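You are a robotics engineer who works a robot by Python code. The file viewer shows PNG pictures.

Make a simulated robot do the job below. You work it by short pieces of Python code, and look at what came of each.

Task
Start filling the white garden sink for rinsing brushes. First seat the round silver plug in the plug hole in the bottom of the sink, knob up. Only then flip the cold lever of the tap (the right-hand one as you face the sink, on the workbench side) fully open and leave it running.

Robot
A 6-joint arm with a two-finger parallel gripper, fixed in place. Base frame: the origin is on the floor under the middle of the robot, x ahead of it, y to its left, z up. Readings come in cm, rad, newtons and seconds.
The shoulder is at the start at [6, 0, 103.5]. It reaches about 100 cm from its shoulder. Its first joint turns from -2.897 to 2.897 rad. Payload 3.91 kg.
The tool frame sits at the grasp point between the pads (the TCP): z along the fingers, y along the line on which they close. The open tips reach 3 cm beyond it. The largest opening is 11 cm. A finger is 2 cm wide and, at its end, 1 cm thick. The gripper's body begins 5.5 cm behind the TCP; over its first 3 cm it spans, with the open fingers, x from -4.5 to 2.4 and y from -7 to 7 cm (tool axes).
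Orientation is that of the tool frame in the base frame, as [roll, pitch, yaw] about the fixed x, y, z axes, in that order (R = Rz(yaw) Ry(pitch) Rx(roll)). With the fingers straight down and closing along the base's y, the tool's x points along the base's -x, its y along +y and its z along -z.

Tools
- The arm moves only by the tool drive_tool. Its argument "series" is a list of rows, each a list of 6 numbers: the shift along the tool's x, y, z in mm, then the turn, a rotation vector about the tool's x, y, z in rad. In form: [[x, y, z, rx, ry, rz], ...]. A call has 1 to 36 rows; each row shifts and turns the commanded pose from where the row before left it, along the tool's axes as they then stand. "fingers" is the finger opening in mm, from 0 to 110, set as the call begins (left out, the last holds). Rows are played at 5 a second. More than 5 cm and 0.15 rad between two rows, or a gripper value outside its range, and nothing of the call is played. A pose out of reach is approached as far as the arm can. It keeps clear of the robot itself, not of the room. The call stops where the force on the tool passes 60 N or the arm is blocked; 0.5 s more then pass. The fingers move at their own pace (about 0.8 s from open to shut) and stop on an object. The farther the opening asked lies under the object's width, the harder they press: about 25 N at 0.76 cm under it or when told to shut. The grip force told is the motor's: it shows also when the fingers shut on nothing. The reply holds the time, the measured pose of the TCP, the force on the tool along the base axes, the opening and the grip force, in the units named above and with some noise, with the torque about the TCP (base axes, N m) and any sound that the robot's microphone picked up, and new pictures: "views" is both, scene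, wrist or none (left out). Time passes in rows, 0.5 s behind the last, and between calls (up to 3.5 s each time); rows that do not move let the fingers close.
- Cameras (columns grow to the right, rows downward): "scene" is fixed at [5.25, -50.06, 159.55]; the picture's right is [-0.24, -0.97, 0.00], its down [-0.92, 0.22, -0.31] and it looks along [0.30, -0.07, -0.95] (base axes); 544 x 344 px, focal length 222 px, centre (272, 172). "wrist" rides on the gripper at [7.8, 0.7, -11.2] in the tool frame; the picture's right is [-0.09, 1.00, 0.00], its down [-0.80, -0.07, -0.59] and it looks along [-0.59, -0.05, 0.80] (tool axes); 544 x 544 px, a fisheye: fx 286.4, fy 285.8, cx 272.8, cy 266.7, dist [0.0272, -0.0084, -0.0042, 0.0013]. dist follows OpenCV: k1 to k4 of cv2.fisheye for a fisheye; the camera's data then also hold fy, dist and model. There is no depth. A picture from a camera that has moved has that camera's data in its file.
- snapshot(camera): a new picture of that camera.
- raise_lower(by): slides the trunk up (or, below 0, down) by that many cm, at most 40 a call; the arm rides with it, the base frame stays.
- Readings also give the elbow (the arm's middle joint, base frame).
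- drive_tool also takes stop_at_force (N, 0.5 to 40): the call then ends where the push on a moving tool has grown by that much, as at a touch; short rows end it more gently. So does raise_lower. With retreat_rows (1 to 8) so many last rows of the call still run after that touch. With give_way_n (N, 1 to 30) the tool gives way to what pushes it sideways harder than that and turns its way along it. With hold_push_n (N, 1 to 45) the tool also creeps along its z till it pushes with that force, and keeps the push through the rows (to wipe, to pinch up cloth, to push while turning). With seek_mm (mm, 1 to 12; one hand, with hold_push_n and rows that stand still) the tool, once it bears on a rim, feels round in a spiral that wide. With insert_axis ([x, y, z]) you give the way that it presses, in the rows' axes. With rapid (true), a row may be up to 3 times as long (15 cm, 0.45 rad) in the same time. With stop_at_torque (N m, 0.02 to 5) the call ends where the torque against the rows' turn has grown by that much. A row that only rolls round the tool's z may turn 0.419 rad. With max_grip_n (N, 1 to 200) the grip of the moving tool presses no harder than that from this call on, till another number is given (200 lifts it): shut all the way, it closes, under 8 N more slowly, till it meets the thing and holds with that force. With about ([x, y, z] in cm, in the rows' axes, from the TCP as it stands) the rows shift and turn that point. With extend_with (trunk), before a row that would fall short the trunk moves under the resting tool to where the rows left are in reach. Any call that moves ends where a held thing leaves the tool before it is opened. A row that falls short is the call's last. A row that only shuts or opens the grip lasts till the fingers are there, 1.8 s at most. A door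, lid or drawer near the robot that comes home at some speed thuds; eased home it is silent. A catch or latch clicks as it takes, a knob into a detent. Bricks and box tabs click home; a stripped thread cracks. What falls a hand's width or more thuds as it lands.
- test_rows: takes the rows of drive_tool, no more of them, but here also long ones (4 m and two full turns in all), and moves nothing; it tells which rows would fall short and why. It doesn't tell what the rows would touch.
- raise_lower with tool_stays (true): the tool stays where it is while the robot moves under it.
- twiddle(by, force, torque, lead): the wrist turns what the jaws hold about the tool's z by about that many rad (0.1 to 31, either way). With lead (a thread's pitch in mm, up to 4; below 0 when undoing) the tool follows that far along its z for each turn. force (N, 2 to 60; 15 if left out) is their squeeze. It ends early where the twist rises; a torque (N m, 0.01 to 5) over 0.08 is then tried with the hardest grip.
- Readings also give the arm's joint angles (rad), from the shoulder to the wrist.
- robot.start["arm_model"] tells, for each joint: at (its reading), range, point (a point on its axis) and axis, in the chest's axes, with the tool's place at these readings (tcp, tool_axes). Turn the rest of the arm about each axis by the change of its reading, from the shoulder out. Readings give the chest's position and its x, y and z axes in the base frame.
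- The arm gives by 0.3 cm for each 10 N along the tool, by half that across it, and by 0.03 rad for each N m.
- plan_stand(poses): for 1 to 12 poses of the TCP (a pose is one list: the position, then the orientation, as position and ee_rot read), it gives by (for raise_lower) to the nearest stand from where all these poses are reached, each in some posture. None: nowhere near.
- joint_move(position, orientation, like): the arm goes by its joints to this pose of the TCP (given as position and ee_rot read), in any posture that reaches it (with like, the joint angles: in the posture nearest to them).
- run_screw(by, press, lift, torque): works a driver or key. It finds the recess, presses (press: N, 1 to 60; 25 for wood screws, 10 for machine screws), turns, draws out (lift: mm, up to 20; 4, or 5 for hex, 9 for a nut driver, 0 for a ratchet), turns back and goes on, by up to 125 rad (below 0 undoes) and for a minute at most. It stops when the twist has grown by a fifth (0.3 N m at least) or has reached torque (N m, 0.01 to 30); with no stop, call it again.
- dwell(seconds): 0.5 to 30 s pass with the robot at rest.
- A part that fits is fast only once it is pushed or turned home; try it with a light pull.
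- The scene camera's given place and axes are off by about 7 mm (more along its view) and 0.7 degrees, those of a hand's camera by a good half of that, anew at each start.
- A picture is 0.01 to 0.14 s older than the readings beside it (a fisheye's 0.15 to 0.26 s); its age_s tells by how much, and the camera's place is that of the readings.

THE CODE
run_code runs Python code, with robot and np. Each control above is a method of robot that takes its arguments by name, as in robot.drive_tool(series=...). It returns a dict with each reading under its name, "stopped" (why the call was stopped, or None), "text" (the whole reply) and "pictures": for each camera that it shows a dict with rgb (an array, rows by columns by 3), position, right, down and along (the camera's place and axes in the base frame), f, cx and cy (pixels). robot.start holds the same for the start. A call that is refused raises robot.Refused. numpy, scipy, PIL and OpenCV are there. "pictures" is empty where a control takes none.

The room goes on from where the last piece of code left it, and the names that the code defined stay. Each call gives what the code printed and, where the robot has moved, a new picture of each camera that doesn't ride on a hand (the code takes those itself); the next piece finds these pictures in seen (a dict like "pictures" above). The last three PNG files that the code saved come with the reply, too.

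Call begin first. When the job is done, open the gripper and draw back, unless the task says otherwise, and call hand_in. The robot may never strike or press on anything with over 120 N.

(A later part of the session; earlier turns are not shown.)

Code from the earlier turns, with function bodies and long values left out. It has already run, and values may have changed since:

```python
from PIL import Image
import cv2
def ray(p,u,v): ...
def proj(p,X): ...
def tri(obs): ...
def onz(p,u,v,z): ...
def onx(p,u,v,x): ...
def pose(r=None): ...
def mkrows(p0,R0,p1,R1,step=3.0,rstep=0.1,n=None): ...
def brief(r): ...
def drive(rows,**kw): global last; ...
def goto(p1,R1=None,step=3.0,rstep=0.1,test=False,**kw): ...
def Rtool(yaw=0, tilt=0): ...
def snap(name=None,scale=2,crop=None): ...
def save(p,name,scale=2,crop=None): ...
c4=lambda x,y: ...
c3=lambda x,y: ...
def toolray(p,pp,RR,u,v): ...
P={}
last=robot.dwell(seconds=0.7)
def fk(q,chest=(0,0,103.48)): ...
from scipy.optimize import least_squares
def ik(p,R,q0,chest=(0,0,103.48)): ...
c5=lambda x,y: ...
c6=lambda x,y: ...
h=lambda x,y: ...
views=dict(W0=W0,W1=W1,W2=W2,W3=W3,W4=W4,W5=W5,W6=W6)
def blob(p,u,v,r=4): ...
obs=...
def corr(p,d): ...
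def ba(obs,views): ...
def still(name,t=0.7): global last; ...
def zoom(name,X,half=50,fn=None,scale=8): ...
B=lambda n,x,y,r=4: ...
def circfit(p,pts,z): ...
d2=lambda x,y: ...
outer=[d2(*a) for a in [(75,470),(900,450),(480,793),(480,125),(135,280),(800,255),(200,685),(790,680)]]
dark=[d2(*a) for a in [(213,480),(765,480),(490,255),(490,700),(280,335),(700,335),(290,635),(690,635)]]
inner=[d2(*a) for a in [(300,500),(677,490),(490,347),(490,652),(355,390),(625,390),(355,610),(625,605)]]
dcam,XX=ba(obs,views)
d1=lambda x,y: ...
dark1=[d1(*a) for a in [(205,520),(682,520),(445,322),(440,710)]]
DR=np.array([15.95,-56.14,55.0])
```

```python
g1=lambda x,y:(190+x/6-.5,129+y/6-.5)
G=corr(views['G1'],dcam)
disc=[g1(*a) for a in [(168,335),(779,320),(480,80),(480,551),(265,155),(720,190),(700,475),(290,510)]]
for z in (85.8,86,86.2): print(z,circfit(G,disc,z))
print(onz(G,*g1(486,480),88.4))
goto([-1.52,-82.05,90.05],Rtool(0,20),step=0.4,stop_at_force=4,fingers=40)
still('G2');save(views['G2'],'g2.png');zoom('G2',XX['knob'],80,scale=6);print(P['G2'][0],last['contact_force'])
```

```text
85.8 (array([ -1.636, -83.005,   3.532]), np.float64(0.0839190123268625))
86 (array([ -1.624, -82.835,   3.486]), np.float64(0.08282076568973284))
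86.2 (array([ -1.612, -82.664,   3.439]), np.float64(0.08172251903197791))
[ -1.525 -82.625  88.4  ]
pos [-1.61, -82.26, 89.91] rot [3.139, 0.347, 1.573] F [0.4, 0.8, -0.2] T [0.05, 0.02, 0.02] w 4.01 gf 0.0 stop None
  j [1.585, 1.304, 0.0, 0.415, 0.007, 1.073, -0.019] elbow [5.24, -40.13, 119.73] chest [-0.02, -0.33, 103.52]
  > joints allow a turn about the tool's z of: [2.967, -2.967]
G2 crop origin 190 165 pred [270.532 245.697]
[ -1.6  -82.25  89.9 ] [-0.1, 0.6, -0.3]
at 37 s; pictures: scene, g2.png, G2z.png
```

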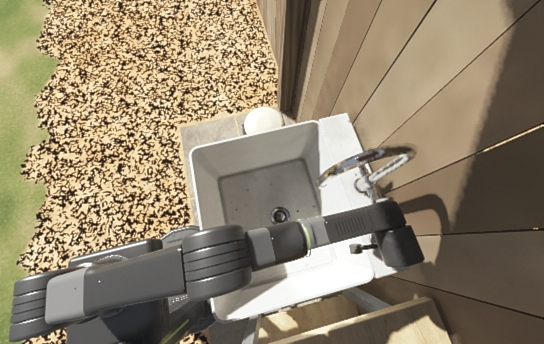

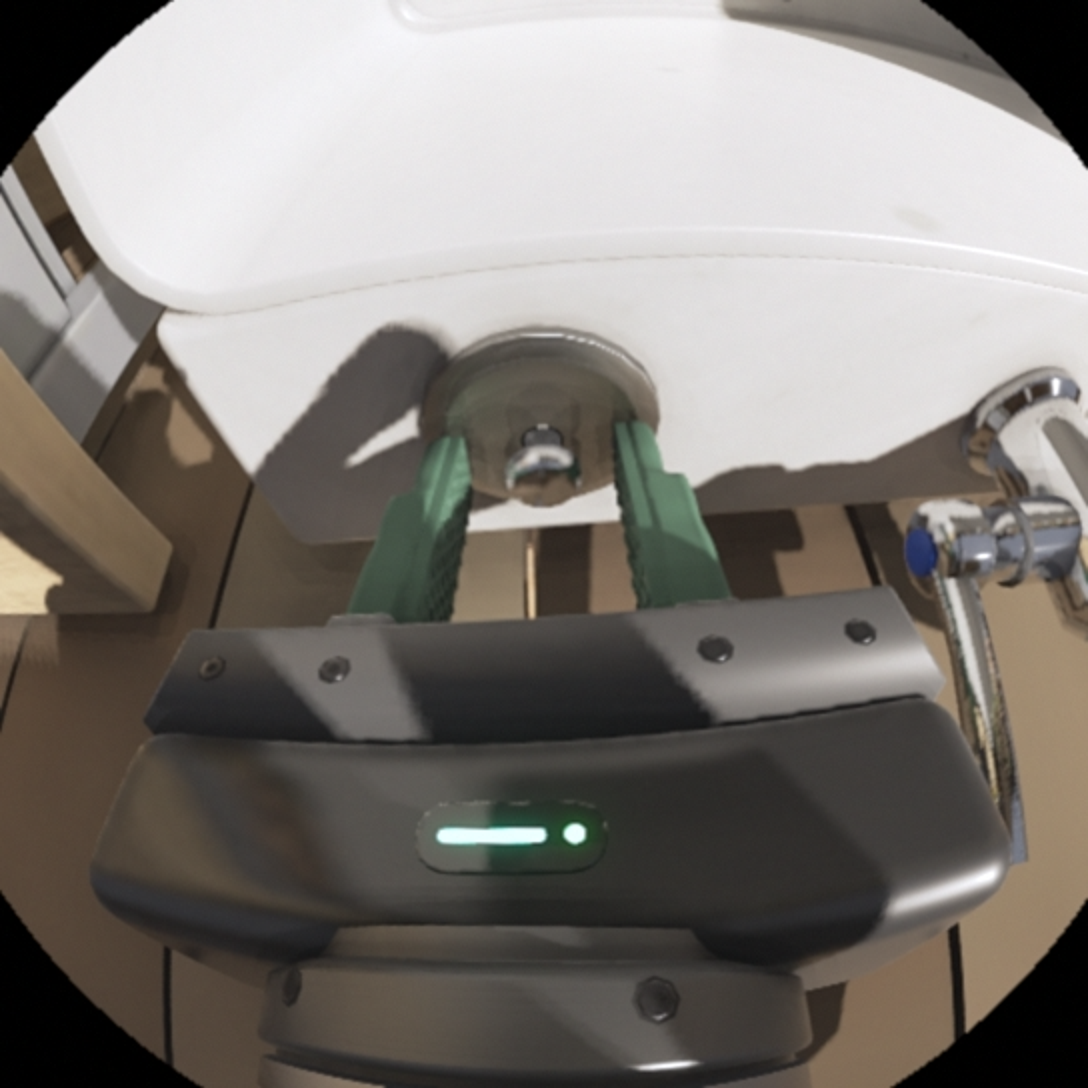

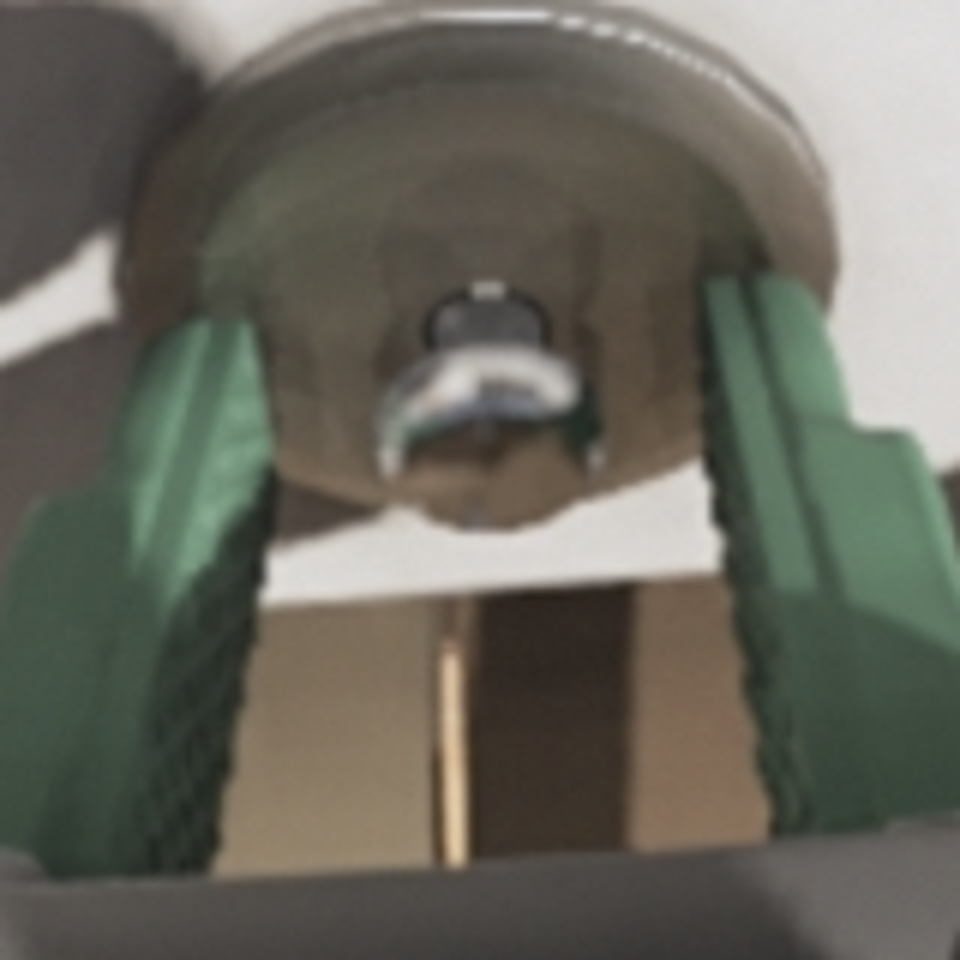

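```python
p,R=pose()
goto(p+[0.07,0.2,0.0],R)
drive([[0]*6]*8,fingers=0,max_grip_n=20)
still('G3');zoom('G3',XX['knob'],100,scale=5);print(P['G3'][0],last['contact_force'],last['width'],last['gripper_force'])
```

```text
pos [-1.44, -82.07, 89.87] rot [3.139, 0.347, 1.573] F [-0.2, -0.1, 0.0] T [0.01, 0.01, 0.01] w 4.01 gf 0.0 stop None
  j [1.583, 1.297, 0.0, 0.428, 0.007, 1.066, -0.017] elbow [5.59, -39.88, 119.93] chest [-0.02, -0.33, 103.52]
  > joints allow a turn about the tool's z of: [2.967, -2.967]
pos [-1.51, -82.05, 90.0] rot [3.14, 0.351, 1.573] F [0.8, 1.1, 0.1] T [0.0, 0.03, -0.01] w 1.96 gf 18.3 stop None
  j [1.585, 1.295, 0.0, 0.431, 0.009, 1.061, -0.019] elbow [5.45, -39.97, 120.05] chest [-0.02, -0.33, 103.52]
  > mean force: [0.21, -0.03, 0.23]
  > joints allow a turn about the tool's z of: [2.967, -2.967]
G3 crop origin 168 145 pred [268.88  245.285]
[ -1.51 -82.05  90.  ] [-0.1, -0.2, -0.1] 1.96 18.2
at 41 s; pictures: scene, G3z.png
```

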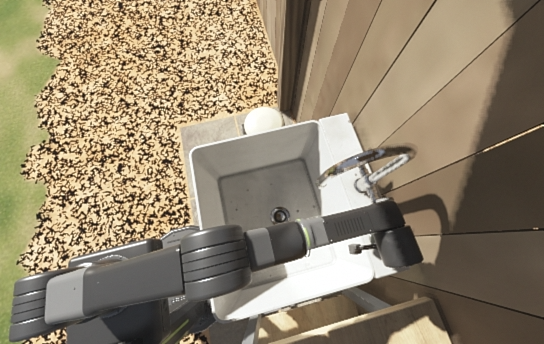

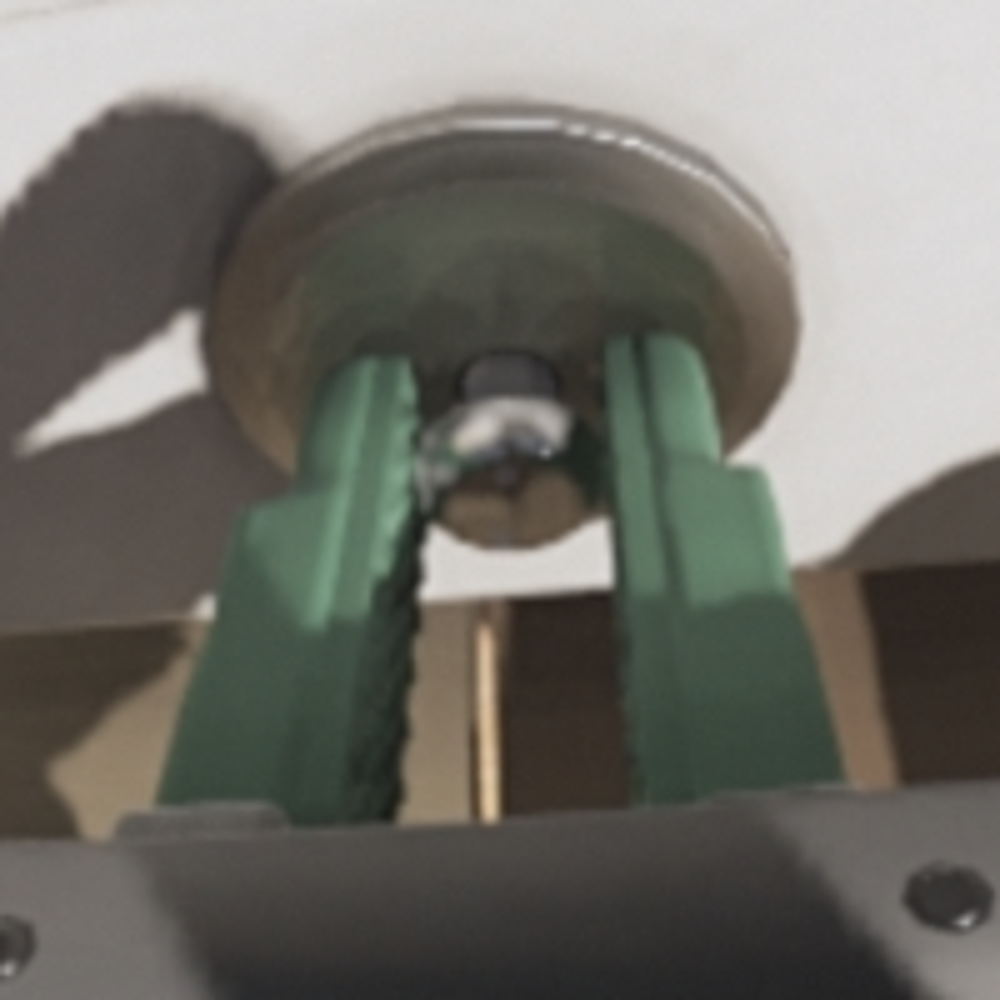

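```python
pg,Rg=P['G3']
plug_t=Rg.T@(np.array([-1.53,-82.68,85.8])-pg);print('plug underside centre in tool',plug_t)
goto(pg+[0,0.5,4],Rg,step=0.6)
still('G4');save(views['G4'],'G4z.png',5,(168,145,368,345));print(P['G4'][0],last['contact_force'],last['width'],last['gripper_force'])
```

```text
plug underside centre in tool [ 0.853 -0.028  4.16 ]
pos [-1.42, -81.45, 93.81] rot [3.14, 0.351, 1.573] F [-0.3, -0.5, 0.0] T [-0.01, 0.03, -0.02] w 1.96 gf 18.4 stop None
  j [1.583, 1.237, 0.0, 0.445, 0.007, 1.107, -0.017] elbow [5.4, -38.98, 122.29] chest [-0.01, -0.32, 103.52]
  > joints allow a turn about the tool's z of: [2.967, -2.967]
[ -1.31 -81.42  93.73] [-0.4, 0.3, -0.1] 1.96 18.9
at 43 s; pictures: scene, G4z.png
```

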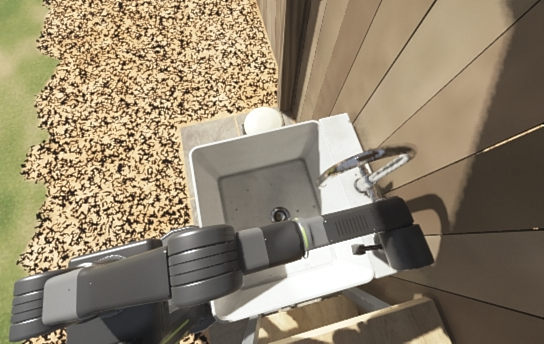

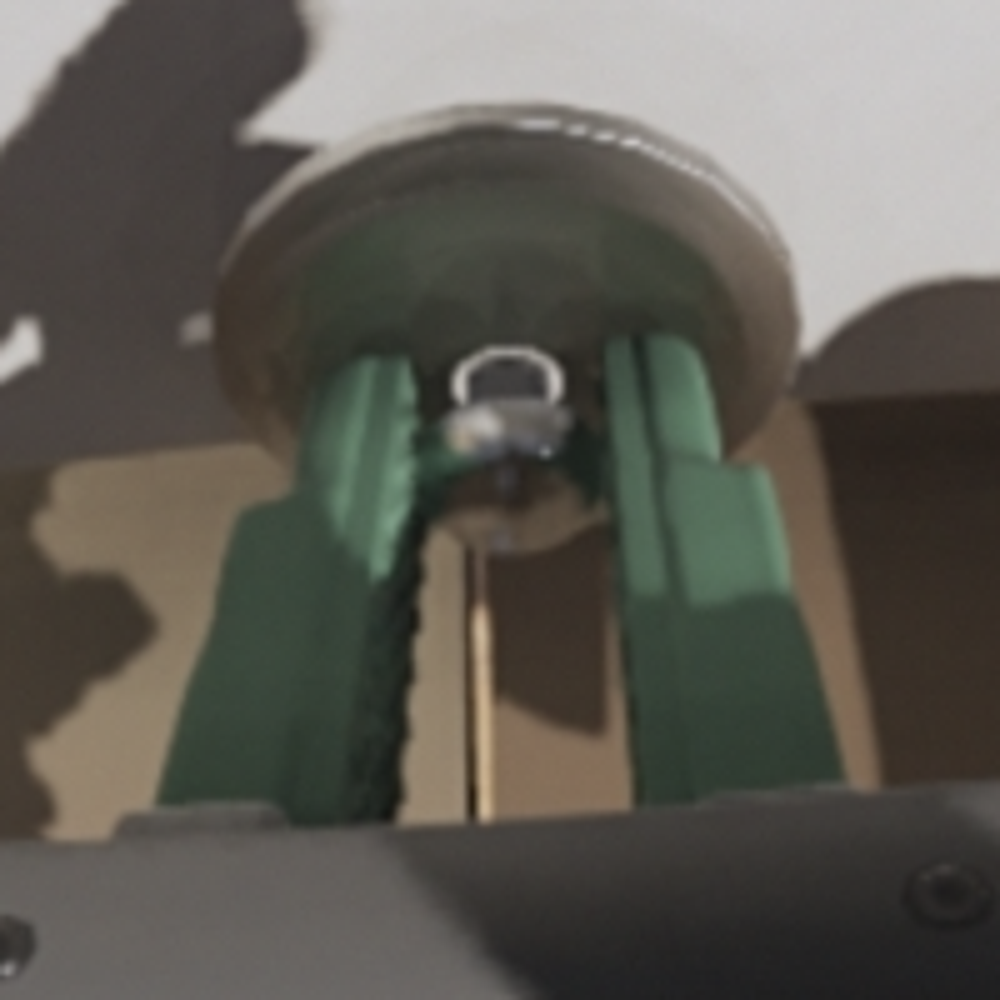

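```python
goto([-1.3,-76,96],Rtool(0,20),step=2)
goto([0,-62,98],Rtool(20,20),step=2.5,rstep=0.07)
goto([8,-51,92],Rtool(60,20),step=2.5,rstep=0.07)
goto([12,-53,73],Rtool(60,20),step=2.5)
RP=Rtool(60,20)
tp=DR-RP@plug_t;print('seat tcp',tp)
goto(tp+[0,0,3.2],RP,step=1.5)
still('H1');save(views['H1'],'h1.png');save(views['H1'],'H1z.png',5,(168,105,368,305));print(P['H1'][0],last['ee_rot'],last['contact_force'],last['width'],last['gripper_force'])
print('plug at',P['H1'][0]+P['H1'][1]@plug_t)
```

```text
pos [-1.61, -76.03, 95.99] rot [-3.142, 0.341, 1.57] F [-1.0, 0.3, -0.9] T [0.02, -0.02, 0.02] w 1.96 gf 18.8 stop None
  j [1.585, 1.059, 0.0, 0.749, 0.002, 0.988, -0.014] elbow [5.58, -34.91, 128.82] chest [-0.01, -0.31, 103.52]
  > joints allow a turn about the tool's z of: [2.967, -2.967]
pos [0.04, -62.03, 98.18] rot [-3.138, 0.357, 1.917] F [0.7, -0.1, 1.0] T [0.01, 0.02, 0.03] w 1.96 gf 17.8 stop None
  j [1.604, 0.744, 0.0, 1.271, 0.178, 0.796, -0.482] elbow [5.15, -25.41, 138.38] chest [0.0, -0.21, 103.53]
  > joints allow a turn about the tool's z of: [3.491, -2.443]
pos [8.02, -50.85, 91.76] rot [3.141, 0.348, 2.622] F [0.1, 0.1, -1.0] T [-0.03, 0.01, 0.01] w 1.96 gf 18.6 stop None
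  j [1.532, 0.698, 0.0, 1.546, 0.436, 0.756, -1.312] elbow [6.95, -23.62, 139.79] chest [0.02, -0.2, 103.53]
  > joints allow a turn about the tool's z of: [4.189, -1.571]
pos [12.11, -52.94, 72.97] rot [-3.141, 0.348, 2.622] F [-0.2, -0.5, -0.8] T [0.01, -0.01, -0.01] w 1.96 gf 18.5 stop None
  j [1.464, 1.107, 0.0, 1.44, 0.654, 0.469, -1.515] elbow [9.73, -36.1, 127.22] chest [0.04, -0.24, 103.53]
  > joints allow a turn about the tool's z of: [4.538, -1.396]
seat tcp [ 15.425 -55.805  59.201]
pos [15.52, -56.05, 62.42] rot [3.139, 0.348, 2.612] F [0.0, -0.3, -1.0] T [-0.02, 0.01, 0.03] w 1.96 gf 18.5 stop None
  j [1.408, 1.363, 0.0, 1.223, 0.705, 0.419, -1.51] elbow [12.68, -40.52, 117.01] chest [-0.06, -0.25, 103.54]
  > joints allow a turn about the tool's z of: [4.538, -1.396]
[ 15.49 -56.03  62.45] [3.139, 0.348, 2.612] [0.2, 0.7, -0.5] 1.96 18.7
plug at [ 16.014 -56.357  58.248]
at 53 s; pictures: scene, h1.png, H1z.png
```

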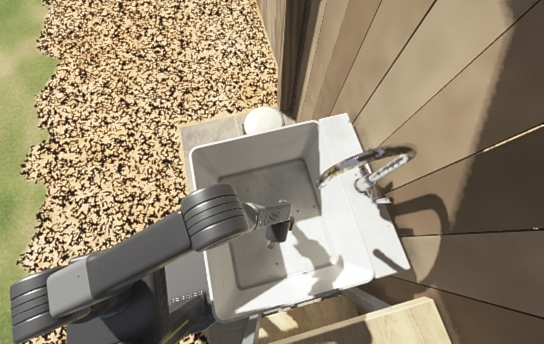

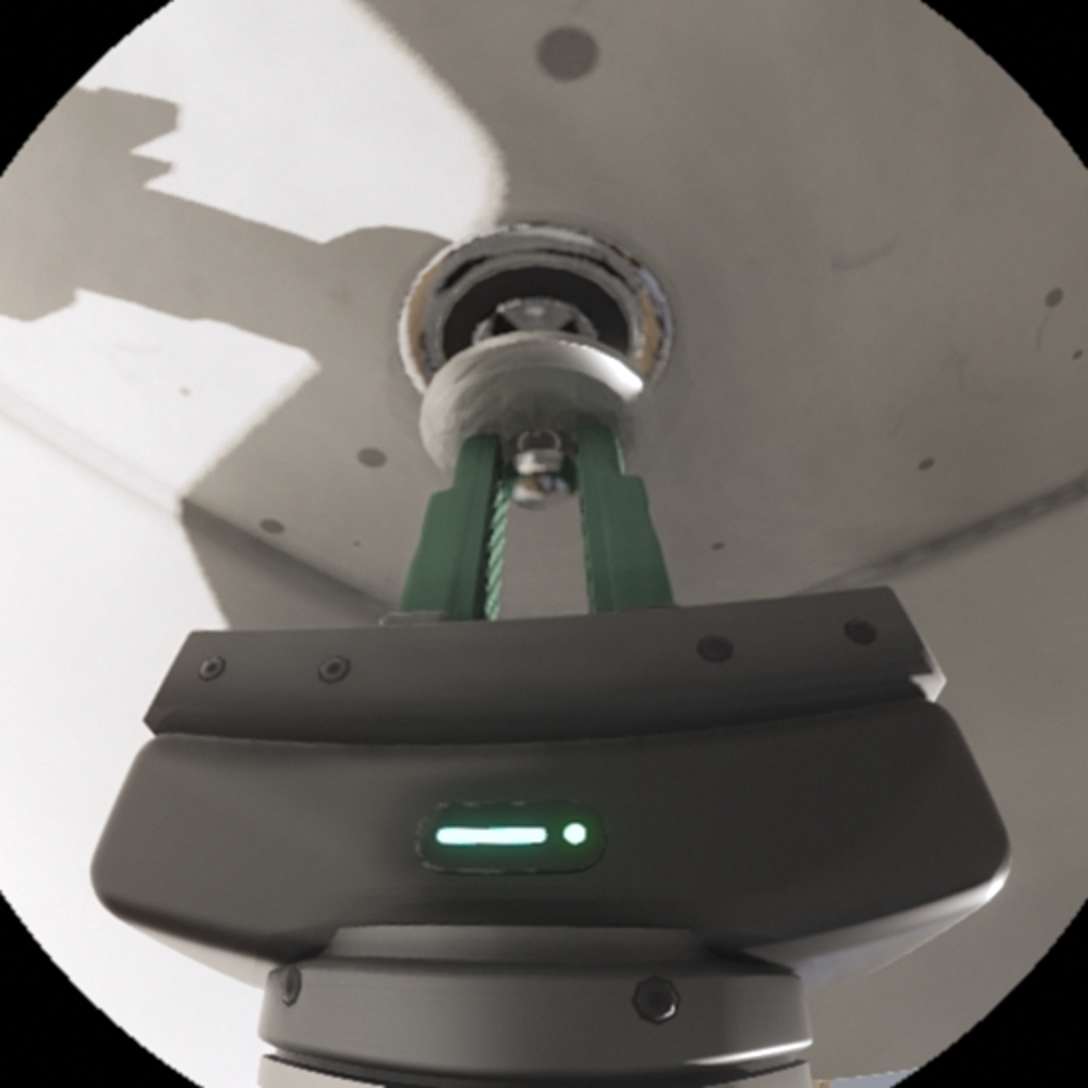

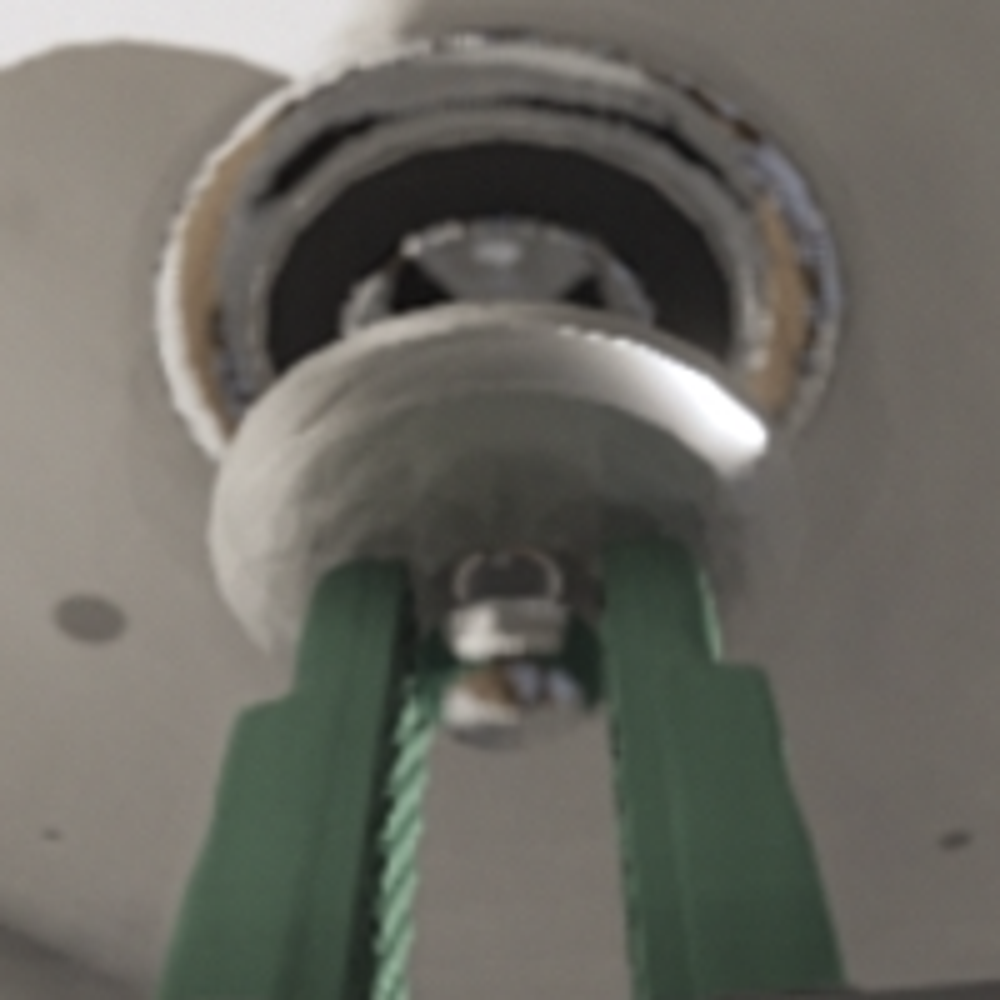

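```python
h1=lambda x,y:(168+x/5-.5,105+y/5-.5)
H=corr(views['H1'],dcam)
print(circfit(H,[h1(*a) for a in [(268,330),(735,310),(500,142),(335,200),(660,190)]],55.0), circfit(H,[h1(*a) for a in [(155,310),(845,290),(500,35),(250,115),(750,115),(215,460)]],55.0))
def overlay(name,circs,fn,crop,scale=5):
    p=corr(views[name],dcam);u0,v0,u1,v1=crop
    a=cv2.resize(np.ascontiguousarray(p['rgb'][v0:v1,u0:u1]),None,fx=scale,fy=scale,interpolation=cv2.INTER_CUBIC)
    for c,r,col in circs:
        for t in np.linspace(0,2*np.pi,48,endpoint=False):
            uv=proj(p,np.array(c)+r*np.array([np.cos(t),np.sin(t),0]))
            cv2.circle(a,(int((uv[0]-u0+.5)*scale),int((uv[1]-v0+.5)*scale)),2,col,-1)
    Image.fromarray(a).save(fn)
goto(tp+[0,0,1.2],RP,step=0.4,stop_at_force=4)
still('H2');pp=P['H2'][0]+P['H2'][1]@plug_t;print('plug at',pp,last['contact_force'])
overlay('H2',[(DR,4.5,(255,0,0)),(DR,3.04,(255,255,0)),(pp+[0,0,.2],3.5,(0,255,255))],'H2z.png',(168,105,368,305))
```

```text
(array([ 16.055, -56.057,   3.079]), np.float64(0.0067769891898694645)) (array([ 16.027, -56.059,   4.54 ]), np.float64(0.05106729149944744))
pos [15.37, -55.81, 60.46] rot [3.139, 0.348, 2.612] F [-0.2, 1.5, -0.5] T [0.01, -0.02, 0.0] w 1.96 gf 18.6 stop None
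  j [1.414, 1.403, 0.0, 1.203, 0.733, 0.407, -1.545] elbow [12.66, -40.65, 115.44] chest [-0.07, -0.25, 103.54]
  > joints allow a turn about the tool's z of: [4.538, -1.396]
plug at [ 15.894 -56.127  56.268] [0.0, -0.2, -0.7]
at 56 s; pictures: scene, H2z.png
```

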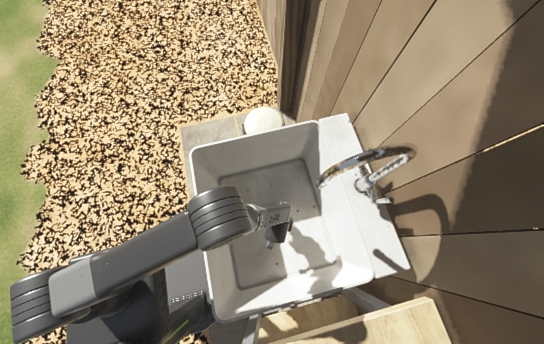

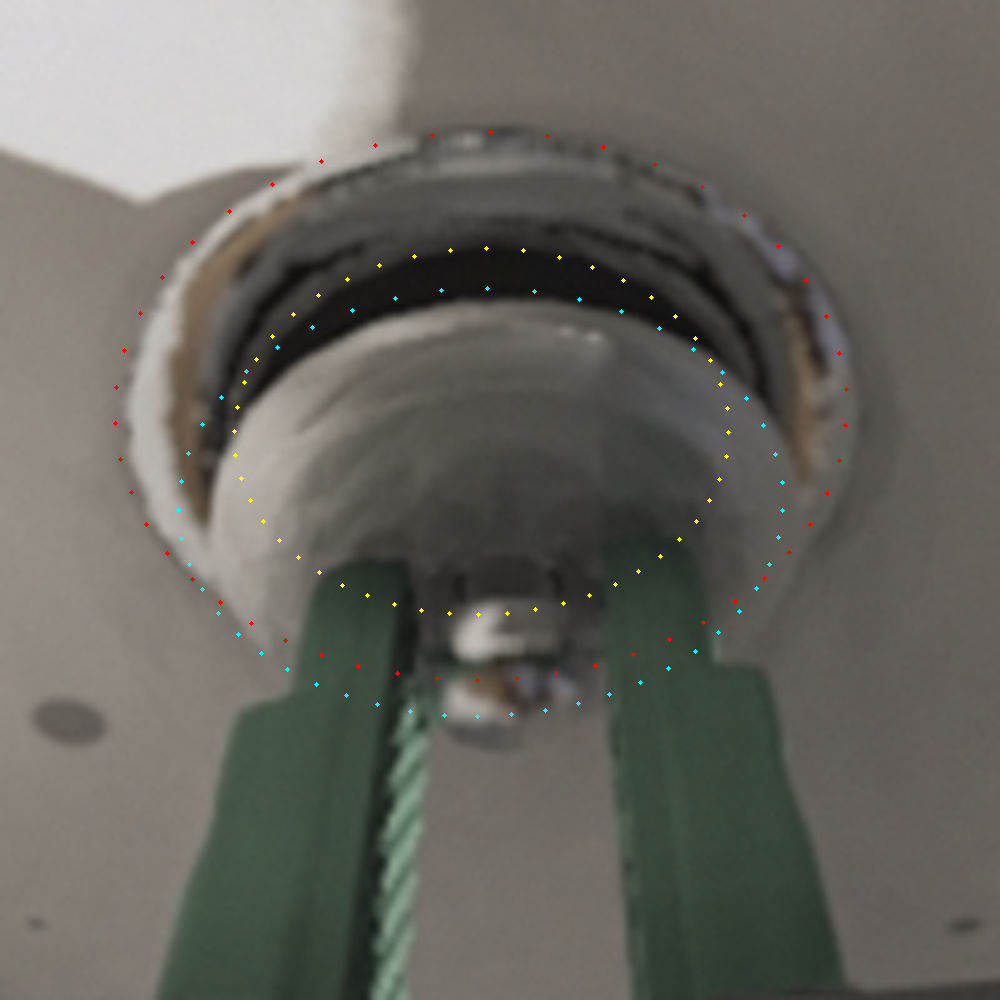

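```python
p,R=pose()
goto(p+[0.0,-0.03,-2.2],R,step=0.15,stop_at_force=5)
still('H3');pp=P['H3'][0]+P['H3'][1]@plug_t;print('plug at',pp,last['contact_force'],last['torque']);brief(last)
save(views['H3'],'H3z.png',5,(168,105,368,305))
```

```text
pos [15.23, -55.59, 58.96] rot [3.139, 0.348, 2.612] F [-0.2, 0.6, -1.0] T [0.0, 0.0, 0.03] w 1.96 gf 18.1 stop stopped in row 13: the force on the tool changed by as much as was asked; the commanded pose now lies on the row's line, as far along as the tool got
  j [1.417, 1.436, 0.0, 1.18, 0.749, 0.4, -1.566] elbow [12.5, -41.28, 114.21] chest [-0.07, -0.24, 103.53]
  > joints allow a turn about the tool's z of: [4.538, -1.396]
  > stopped in row 13: the force on the tool changed by as much as was asked; the commanded pose now lies on the row's line, as far along as the tool got
plug at [ 15.754 -55.917  54.768] [-0.3, -0.5, -0.6] [0.0, 0.01, -0.01]
pos [15.23, -55.59, 58.97] rot [3.139, 0.348, 2.612] F [-0.3, -0.5, -0.6] T [0.0, 0.01, -0.01] w 1.96 gf 18.2 stop None
  j [1.417, 1.436, 0.0, 1.18, 0.749, 0.4, -1.566] elbow [12.5, -41.28, 114.21] chest [-0.07, -0.24, 103.54]
  > mean force: [0.28, 0.16, -0.45]
at 59 s; pictures: scene, H3z.png
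```

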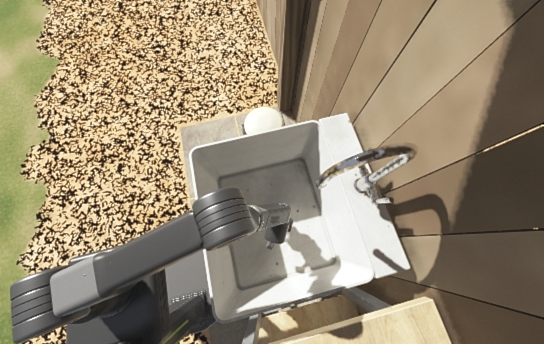

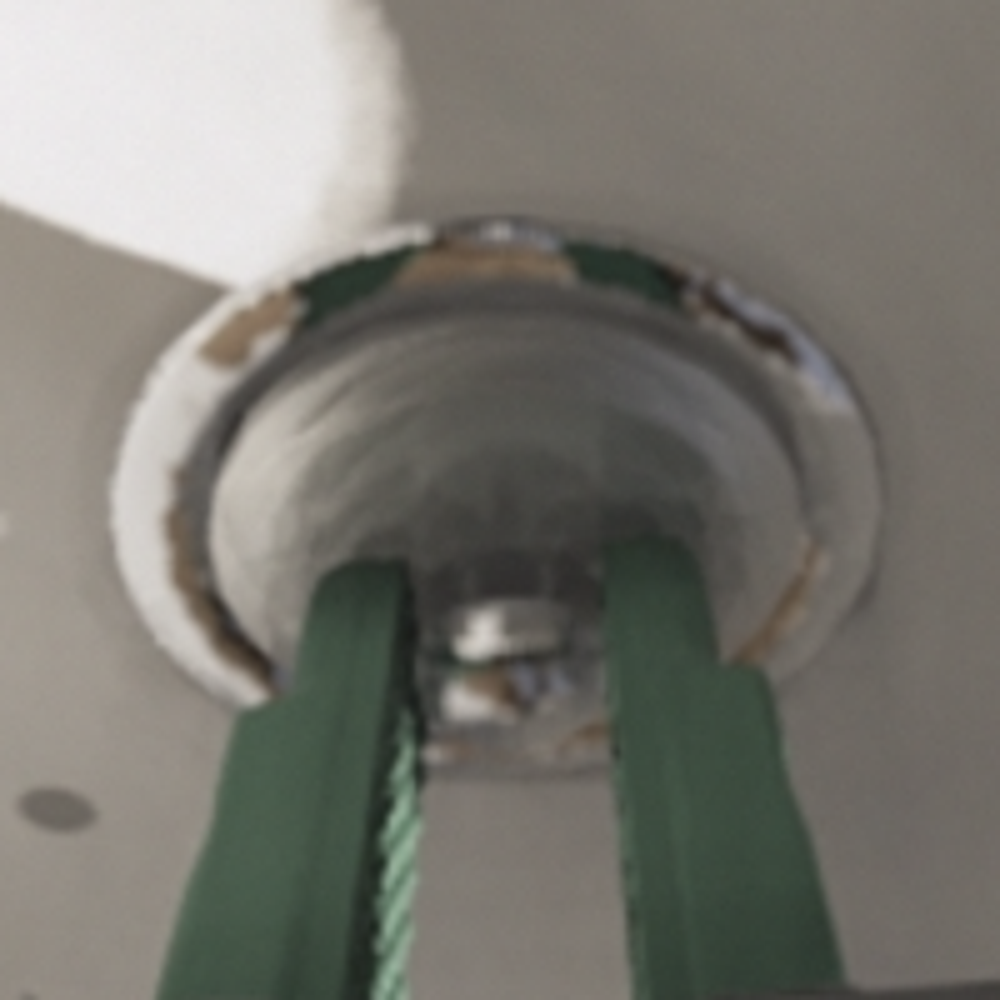

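```python
H=corr(views['H3'],dcam)
fl=circfit(H,[h1(*a) for a in [(108,500),(882,490),(500,213),(520,780),(230,288),(760,280),(200,685),(820,660),(140,390),(860,400)]],55.05)
for z in (54.9,55.1,55.3):
    print(z,circfit(H,[h1(*a) for a in [(210,530),(805,520),(500,305),(300,365),(700,352),(255,655),(235,440),(778,430)]],z))
print(fl)
p,R=pose()
drive([[0,-1.3,0,0,0,0],[0]*6,[0]*6])
for i in range(4):
    p,R=pose()
    d=R.T@np.array([0,0,-1.0])
    r=drive([list(d)+[0,0,0]]+[[0]*6]*3)
    if r['contact_force'][2]>7: break
still('H4');save(views['H4'],'H4z.png',5,(168,105,368,305))
```

```text
54.9 (array([ 16.09 , -55.932,   3.585]), np.float64(0.09569180592178528))
55.1 (array([ 15.918, -55.814,   3.524]), np.float64(0.09406754606219847))
55.3 (array([ 15.746, -55.696,   3.463]), np.float64(0.09244328619300379))
(array([ 15.894, -55.906,   4.606]), np.float64(0.11009925292086997))
pos [15.3, -55.82, 58.94] rot [3.139, 0.348, 2.612] F [-0.6, 0.4, -0.1] T [0.0, -0.02, 0.0] w 1.96 gf 18.5 stop None
  j [1.417, 1.438, 0.0, 1.175, 0.744, 0.401, -1.56] elbow [12.49, -41.63, 114.26] chest [-0.07, -0.24, 103.54]
  > mean force: [-0.02, -0.16, -0.38]
  > joints allow a turn about the tool's z of: [4.538, -1.396]
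pos [15.29, -55.8, 58.89] rot [3.139, 0.348, 2.612] F [0.6, 1.8, 1.7] T [0.01, -0.01, 0.05] w 1.96 gf 18.2 stop None
  j [1.417, 1.438, 0.0, 1.173, 0.744, 0.403, -1.56] elbow [12.28, -41.67, 114.2] chest [-0.07, -0.21, 103.54]
  > mean force: [0.1, 0.96, 1.81]
  > joints allow a turn about the tool's z of: [4.538, -1.396]
pos [15.28, -55.82, 58.89] rot [3.137, 0.35, 2.614] F [0.3, 2.9, 7.7] T [0.0, -0.02, 0.03] w 1.96 gf 17.5 stop None
  j [1.417, 1.44, 0.0, 1.171, 0.742, 0.405, -1.56] elbow [12.28, -41.67, 114.2] chest [0.04, -0.26, 103.43]
  > mean force: [1.25, 2.99, 7.9]
  > joints allow a turn about the tool's z of: [4.538, -1.396]
at 63 s; pictures: scene, H4z.png
```

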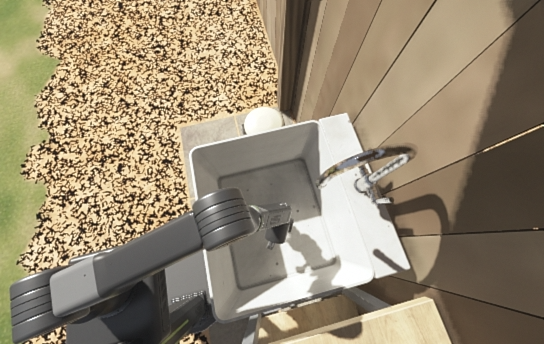

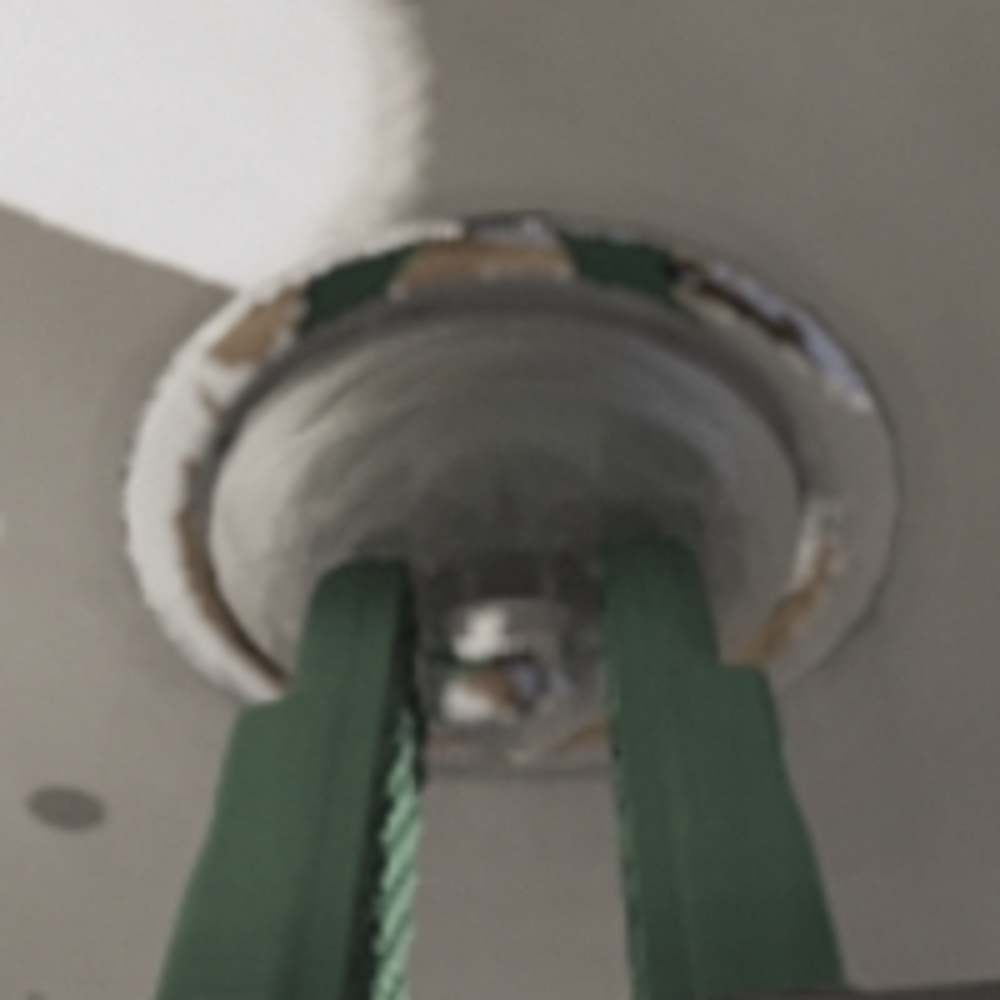

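```python
p,R=pose()
drive([list(R.T@np.array([0,0,1.0]))+[0,0,0]]+[[0]*6]*2)
drive([[0]*6]*5,fingers=42)
p,R=pose()
goto(p+[0,0,2],R,step=0.7)
goto([16,-56.1,63],RP,step=1.5,fingers=70)
still('I1');zoom('I1',DR+[0,0,.5],80,scale=6)
goto([16,-54,64],Rtool(80,-10),step=1.5,rstep=0.08,test=True)
```

```text
pos [15.28, -55.84, 58.89] rot [3.139, 0.35, 2.614] F [-0.6, 1.5, 4.7] T [0.01, -0.05, 0.02] w 1.96 gf 18.3 stop None
  j [1.417, 1.44, 0.0, 1.173, 0.744, 0.403, -1.562] elbow [12.28, -41.67, 114.2] chest [0.04, -0.3, 103.43]
  > mean force: [0.5, 1.36, 5.12]
  > joints allow a turn about the tool's z of: [4.538, -1.396]
pos [15.3, -55.84, 58.93] rot [3.138, 0.348, 2.611] F [0.4, 0.1, 0.1] T [0.04, -0.01, -0.07] w 4.2 gf 0.1 stop None
  j [1.417, 1.438, 0.0, 1.173, 0.74, 0.403, -1.557] elbow [12.65, -41.32, 114.13] chest [0.02, -0.31, 103.44]
  > mean force: [-0.1, 0.47, 0.1]
  > joints allow a turn about the tool's z of: [4.538, -1.396]
pos [15.42, -55.78, 60.8] rot [3.138, 0.348, 2.613] F [-0.2, 0.4, -0.7] T [0.01, 0.01, -0.02] w 4.2 gf 0.1 stop None
  j [1.412, 1.396, 0.0, 1.203, 0.721, 0.412, -1.532] elbow [12.45, -40.93, 115.78] chest [0.02, -0.31, 103.44]
  > joints allow a turn about the tool's z of: [4.538, -1.396]
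pos [15.83, -56.02, 63.05] rot [-3.135, 0.349, 2.624] F [0.3, 0.1, 0.8] T [-0.03, -0.01, -0.02] w 6.98 gf 0.0 stop None
  j [1.401, 1.351, 0.0, 1.229, 0.696, 0.419, -1.504] elbow [12.89, -40.3, 117.77] chest [0.02, -0.31, 103.44]
  > joints allow a turn about the tool's z of: [4.538, -1.396]
I1 crop origin 186 86 pred [266.77 166.86]
every row is in reach
at 68 s; pictures: scene, I1z.png
```

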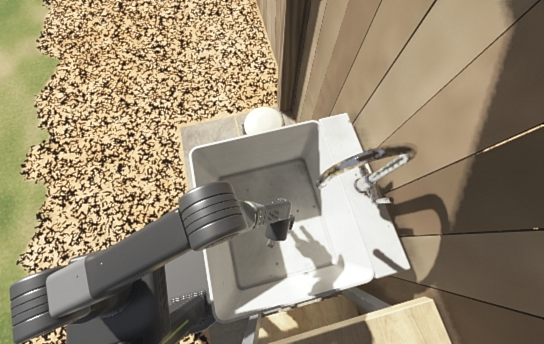

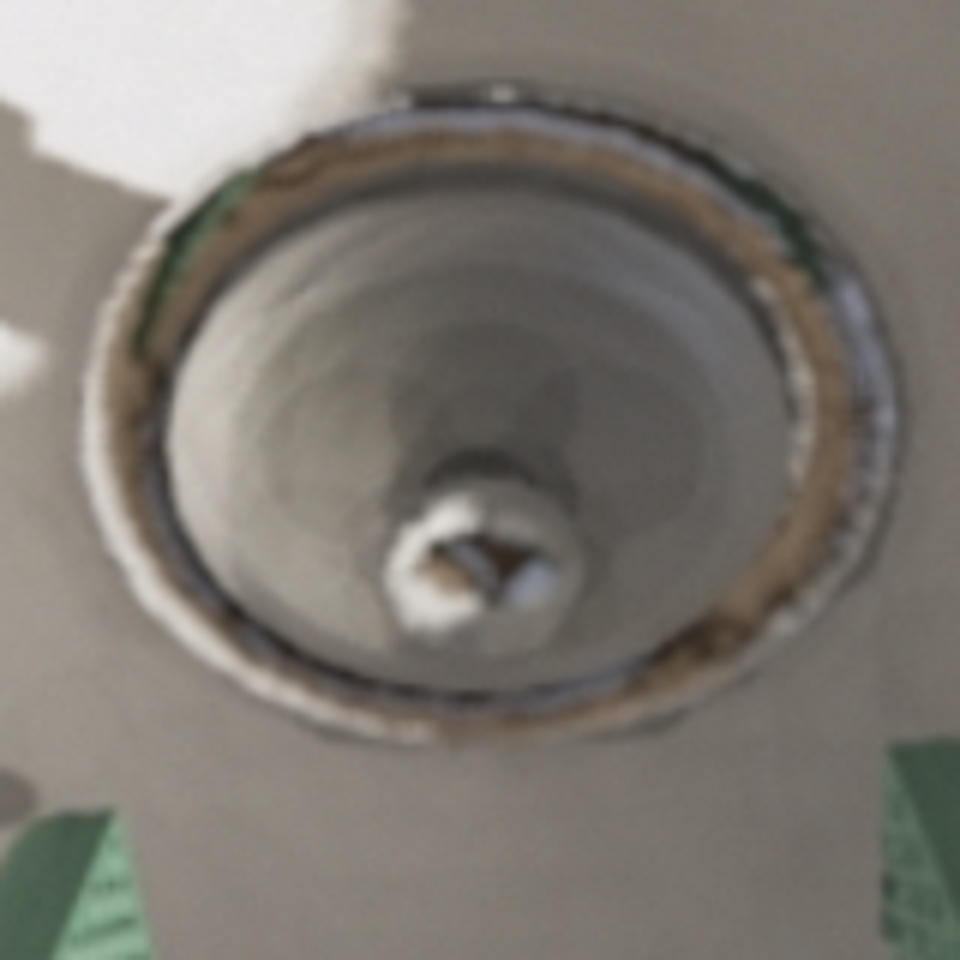

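```python
goto([21,-55,65],Rtool(70,3),step=1.5,rstep=0.06)
still('I2');zoom('I2',DR+[0,0,.5],80,scale=6);save(views['I2'],'i2.png')
```

```text
pos [21.16, -54.97, 64.8] rot [-3.138, 0.056, 2.793] F [-0.9, -0.1, 0.7] T [-0.02, -0.06, -0.02] w 6.98 gf 0.0 stop None
  j [1.203, 1.333, 0.0, 1.225, 0.077, 0.546, -0.918] elbow [20.8, -37.97, 118.31] chest [0.07, -0.29, 103.44]
  > joints allow a turn about the tool's z of: [3.84, -2.094]
I2 crop origin 140 48 pred [220.293 128.579]
at 70 s; pictures: scene, I2z.png, i2.png
```

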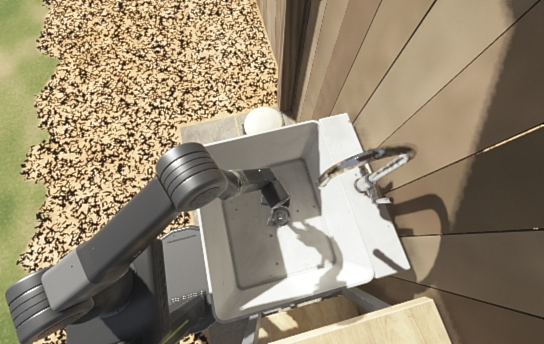

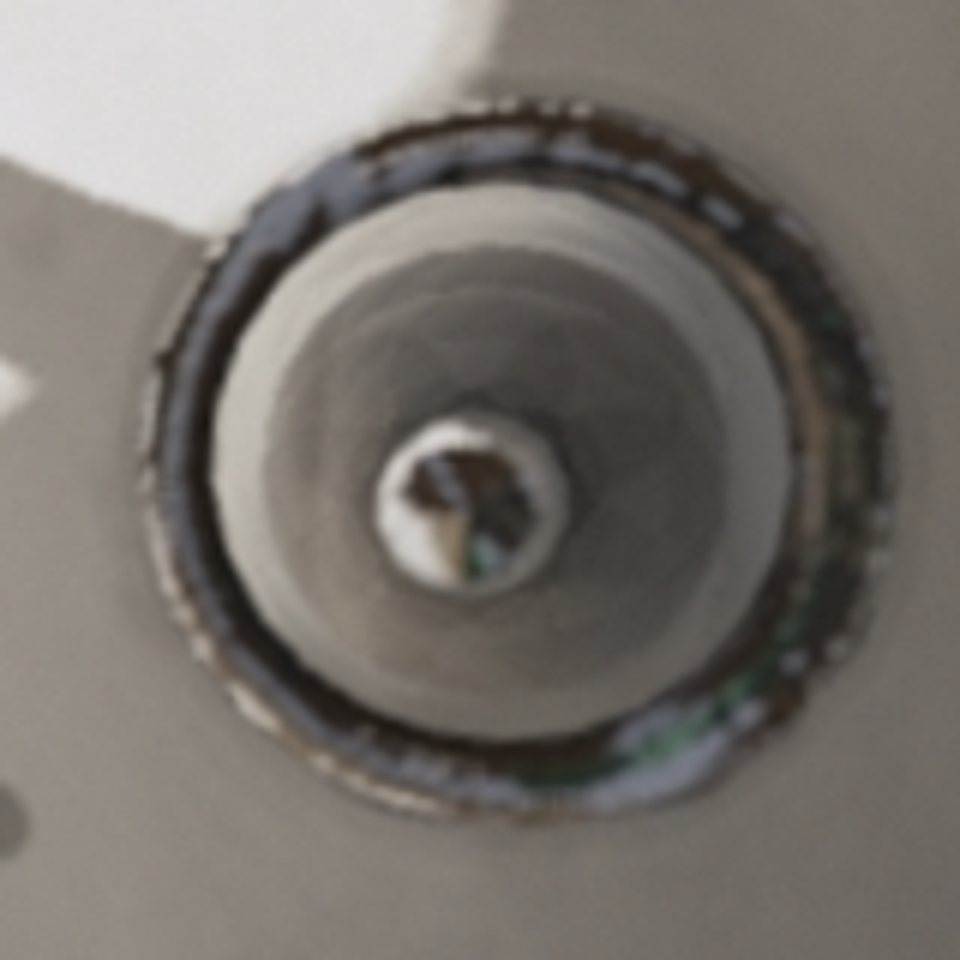

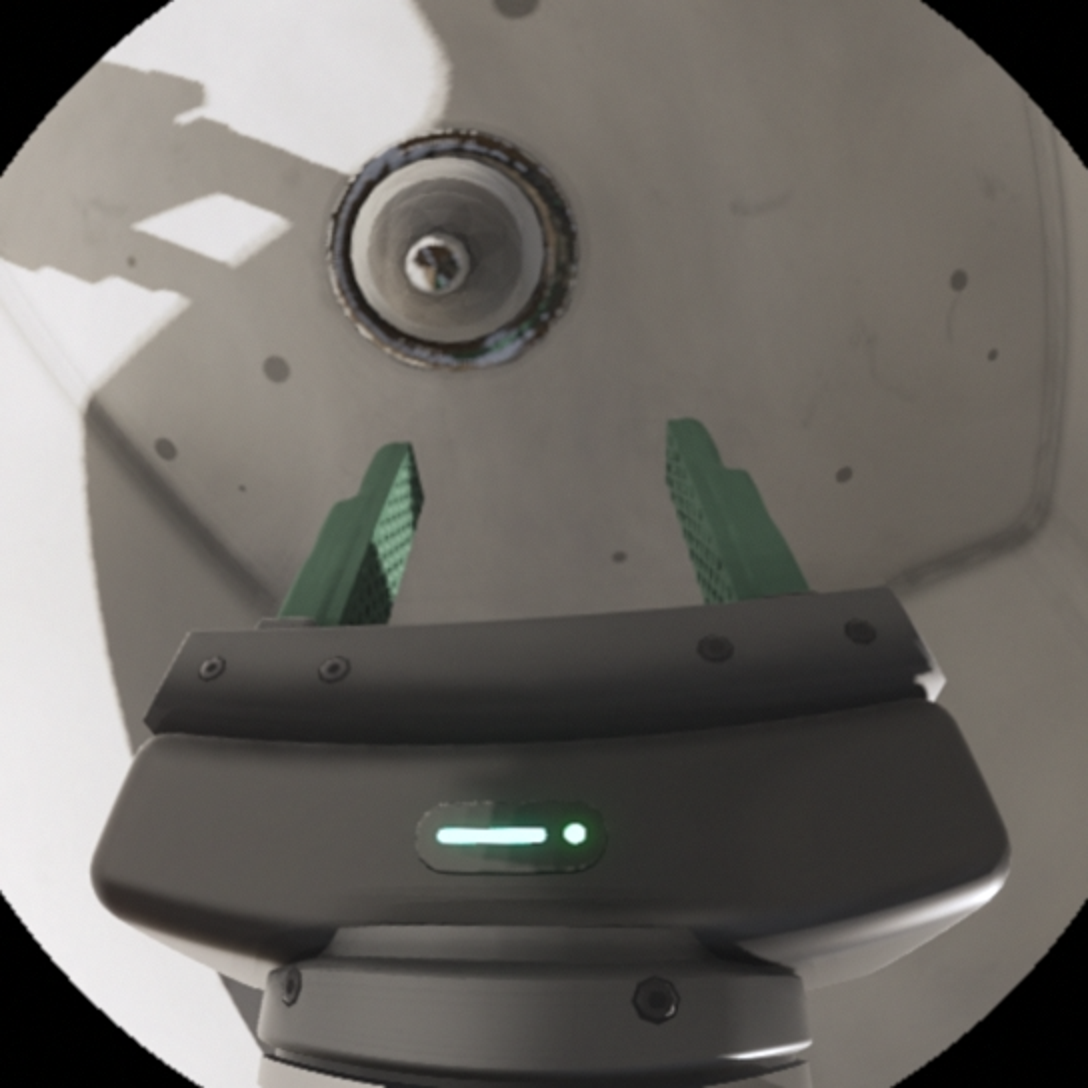

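```python
i1=lambda x,y:(186+x/6-.5,86+y/6-.5);i2=lambda x,y:(140+x/6-.5,48+y/6-.5)
I1=corr(views['I1'],dcam);I2=corr(views['I2'],dcam)
f1=[i1(*a) for a in [(80,430),(905,410),(500,80),(480,748),(175,198),(800,205),(200,665),(790,635)]]
q1=[i1(*a) for a in [(168,440),(792,430),(490,183),(480,692),(260,260),(700,250),(270,630),(690,622)]]
f2=[i2(*a) for a in [(140,460),(897,460),(530,97),(520,825),(250,200),(790,205),(245,715),(795,710)]]
q2=[i2(*a) for a in [(212,460),(792,460),(505,182),(500,740),(300,260),(705,260),(295,655),(710,650)]]
print('flange',circfit(I1,f1,55.05),circfit(I2,f2,55.05))
for z in (54.9,55.05,55.2,55.4): print(z,circfit(I1,q1,z),circfit(I2,q2,z))
print('knob',tri([(I1,*i1(484,572)),(I2,*i2(472,507))]))
```

```text
flange (array([ 15.92 , -56.116,   4.57 ]), np.float64(0.07545407381491032)) (array([ 16.047, -55.974,   4.533]), np.float64(0.03358461532271484))
54.9 (array([ 15.995, -56.259,   3.521]), np.float64(0.04635744524421881)) (array([ 15.906, -56.089,   3.468]), np.float64(0.04778723924888295))
55.05 (array([ 15.906, -56.196,   3.488]), np.float64(0.04592014183267423)) (array([ 15.889, -56.053,   3.442]), np.float64(0.04743720491997294))
55.2 (array([ 15.817, -56.134,   3.455]), np.float64(0.04548283841902068)) (array([ 15.872, -56.017,   3.417]), np.float64(0.04708717064193779))
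55.4 (array([ 15.698, -56.051,   3.411]), np.float64(0.04489976716411226)) (array([ 15.849, -55.968,   3.383]), np.float64(0.04662045822608496))
knob (array([ 15.876, -56.064,  57.041]), [0.08, 0.08])
at 70 s; pictures: none, as the robot has not moved
```

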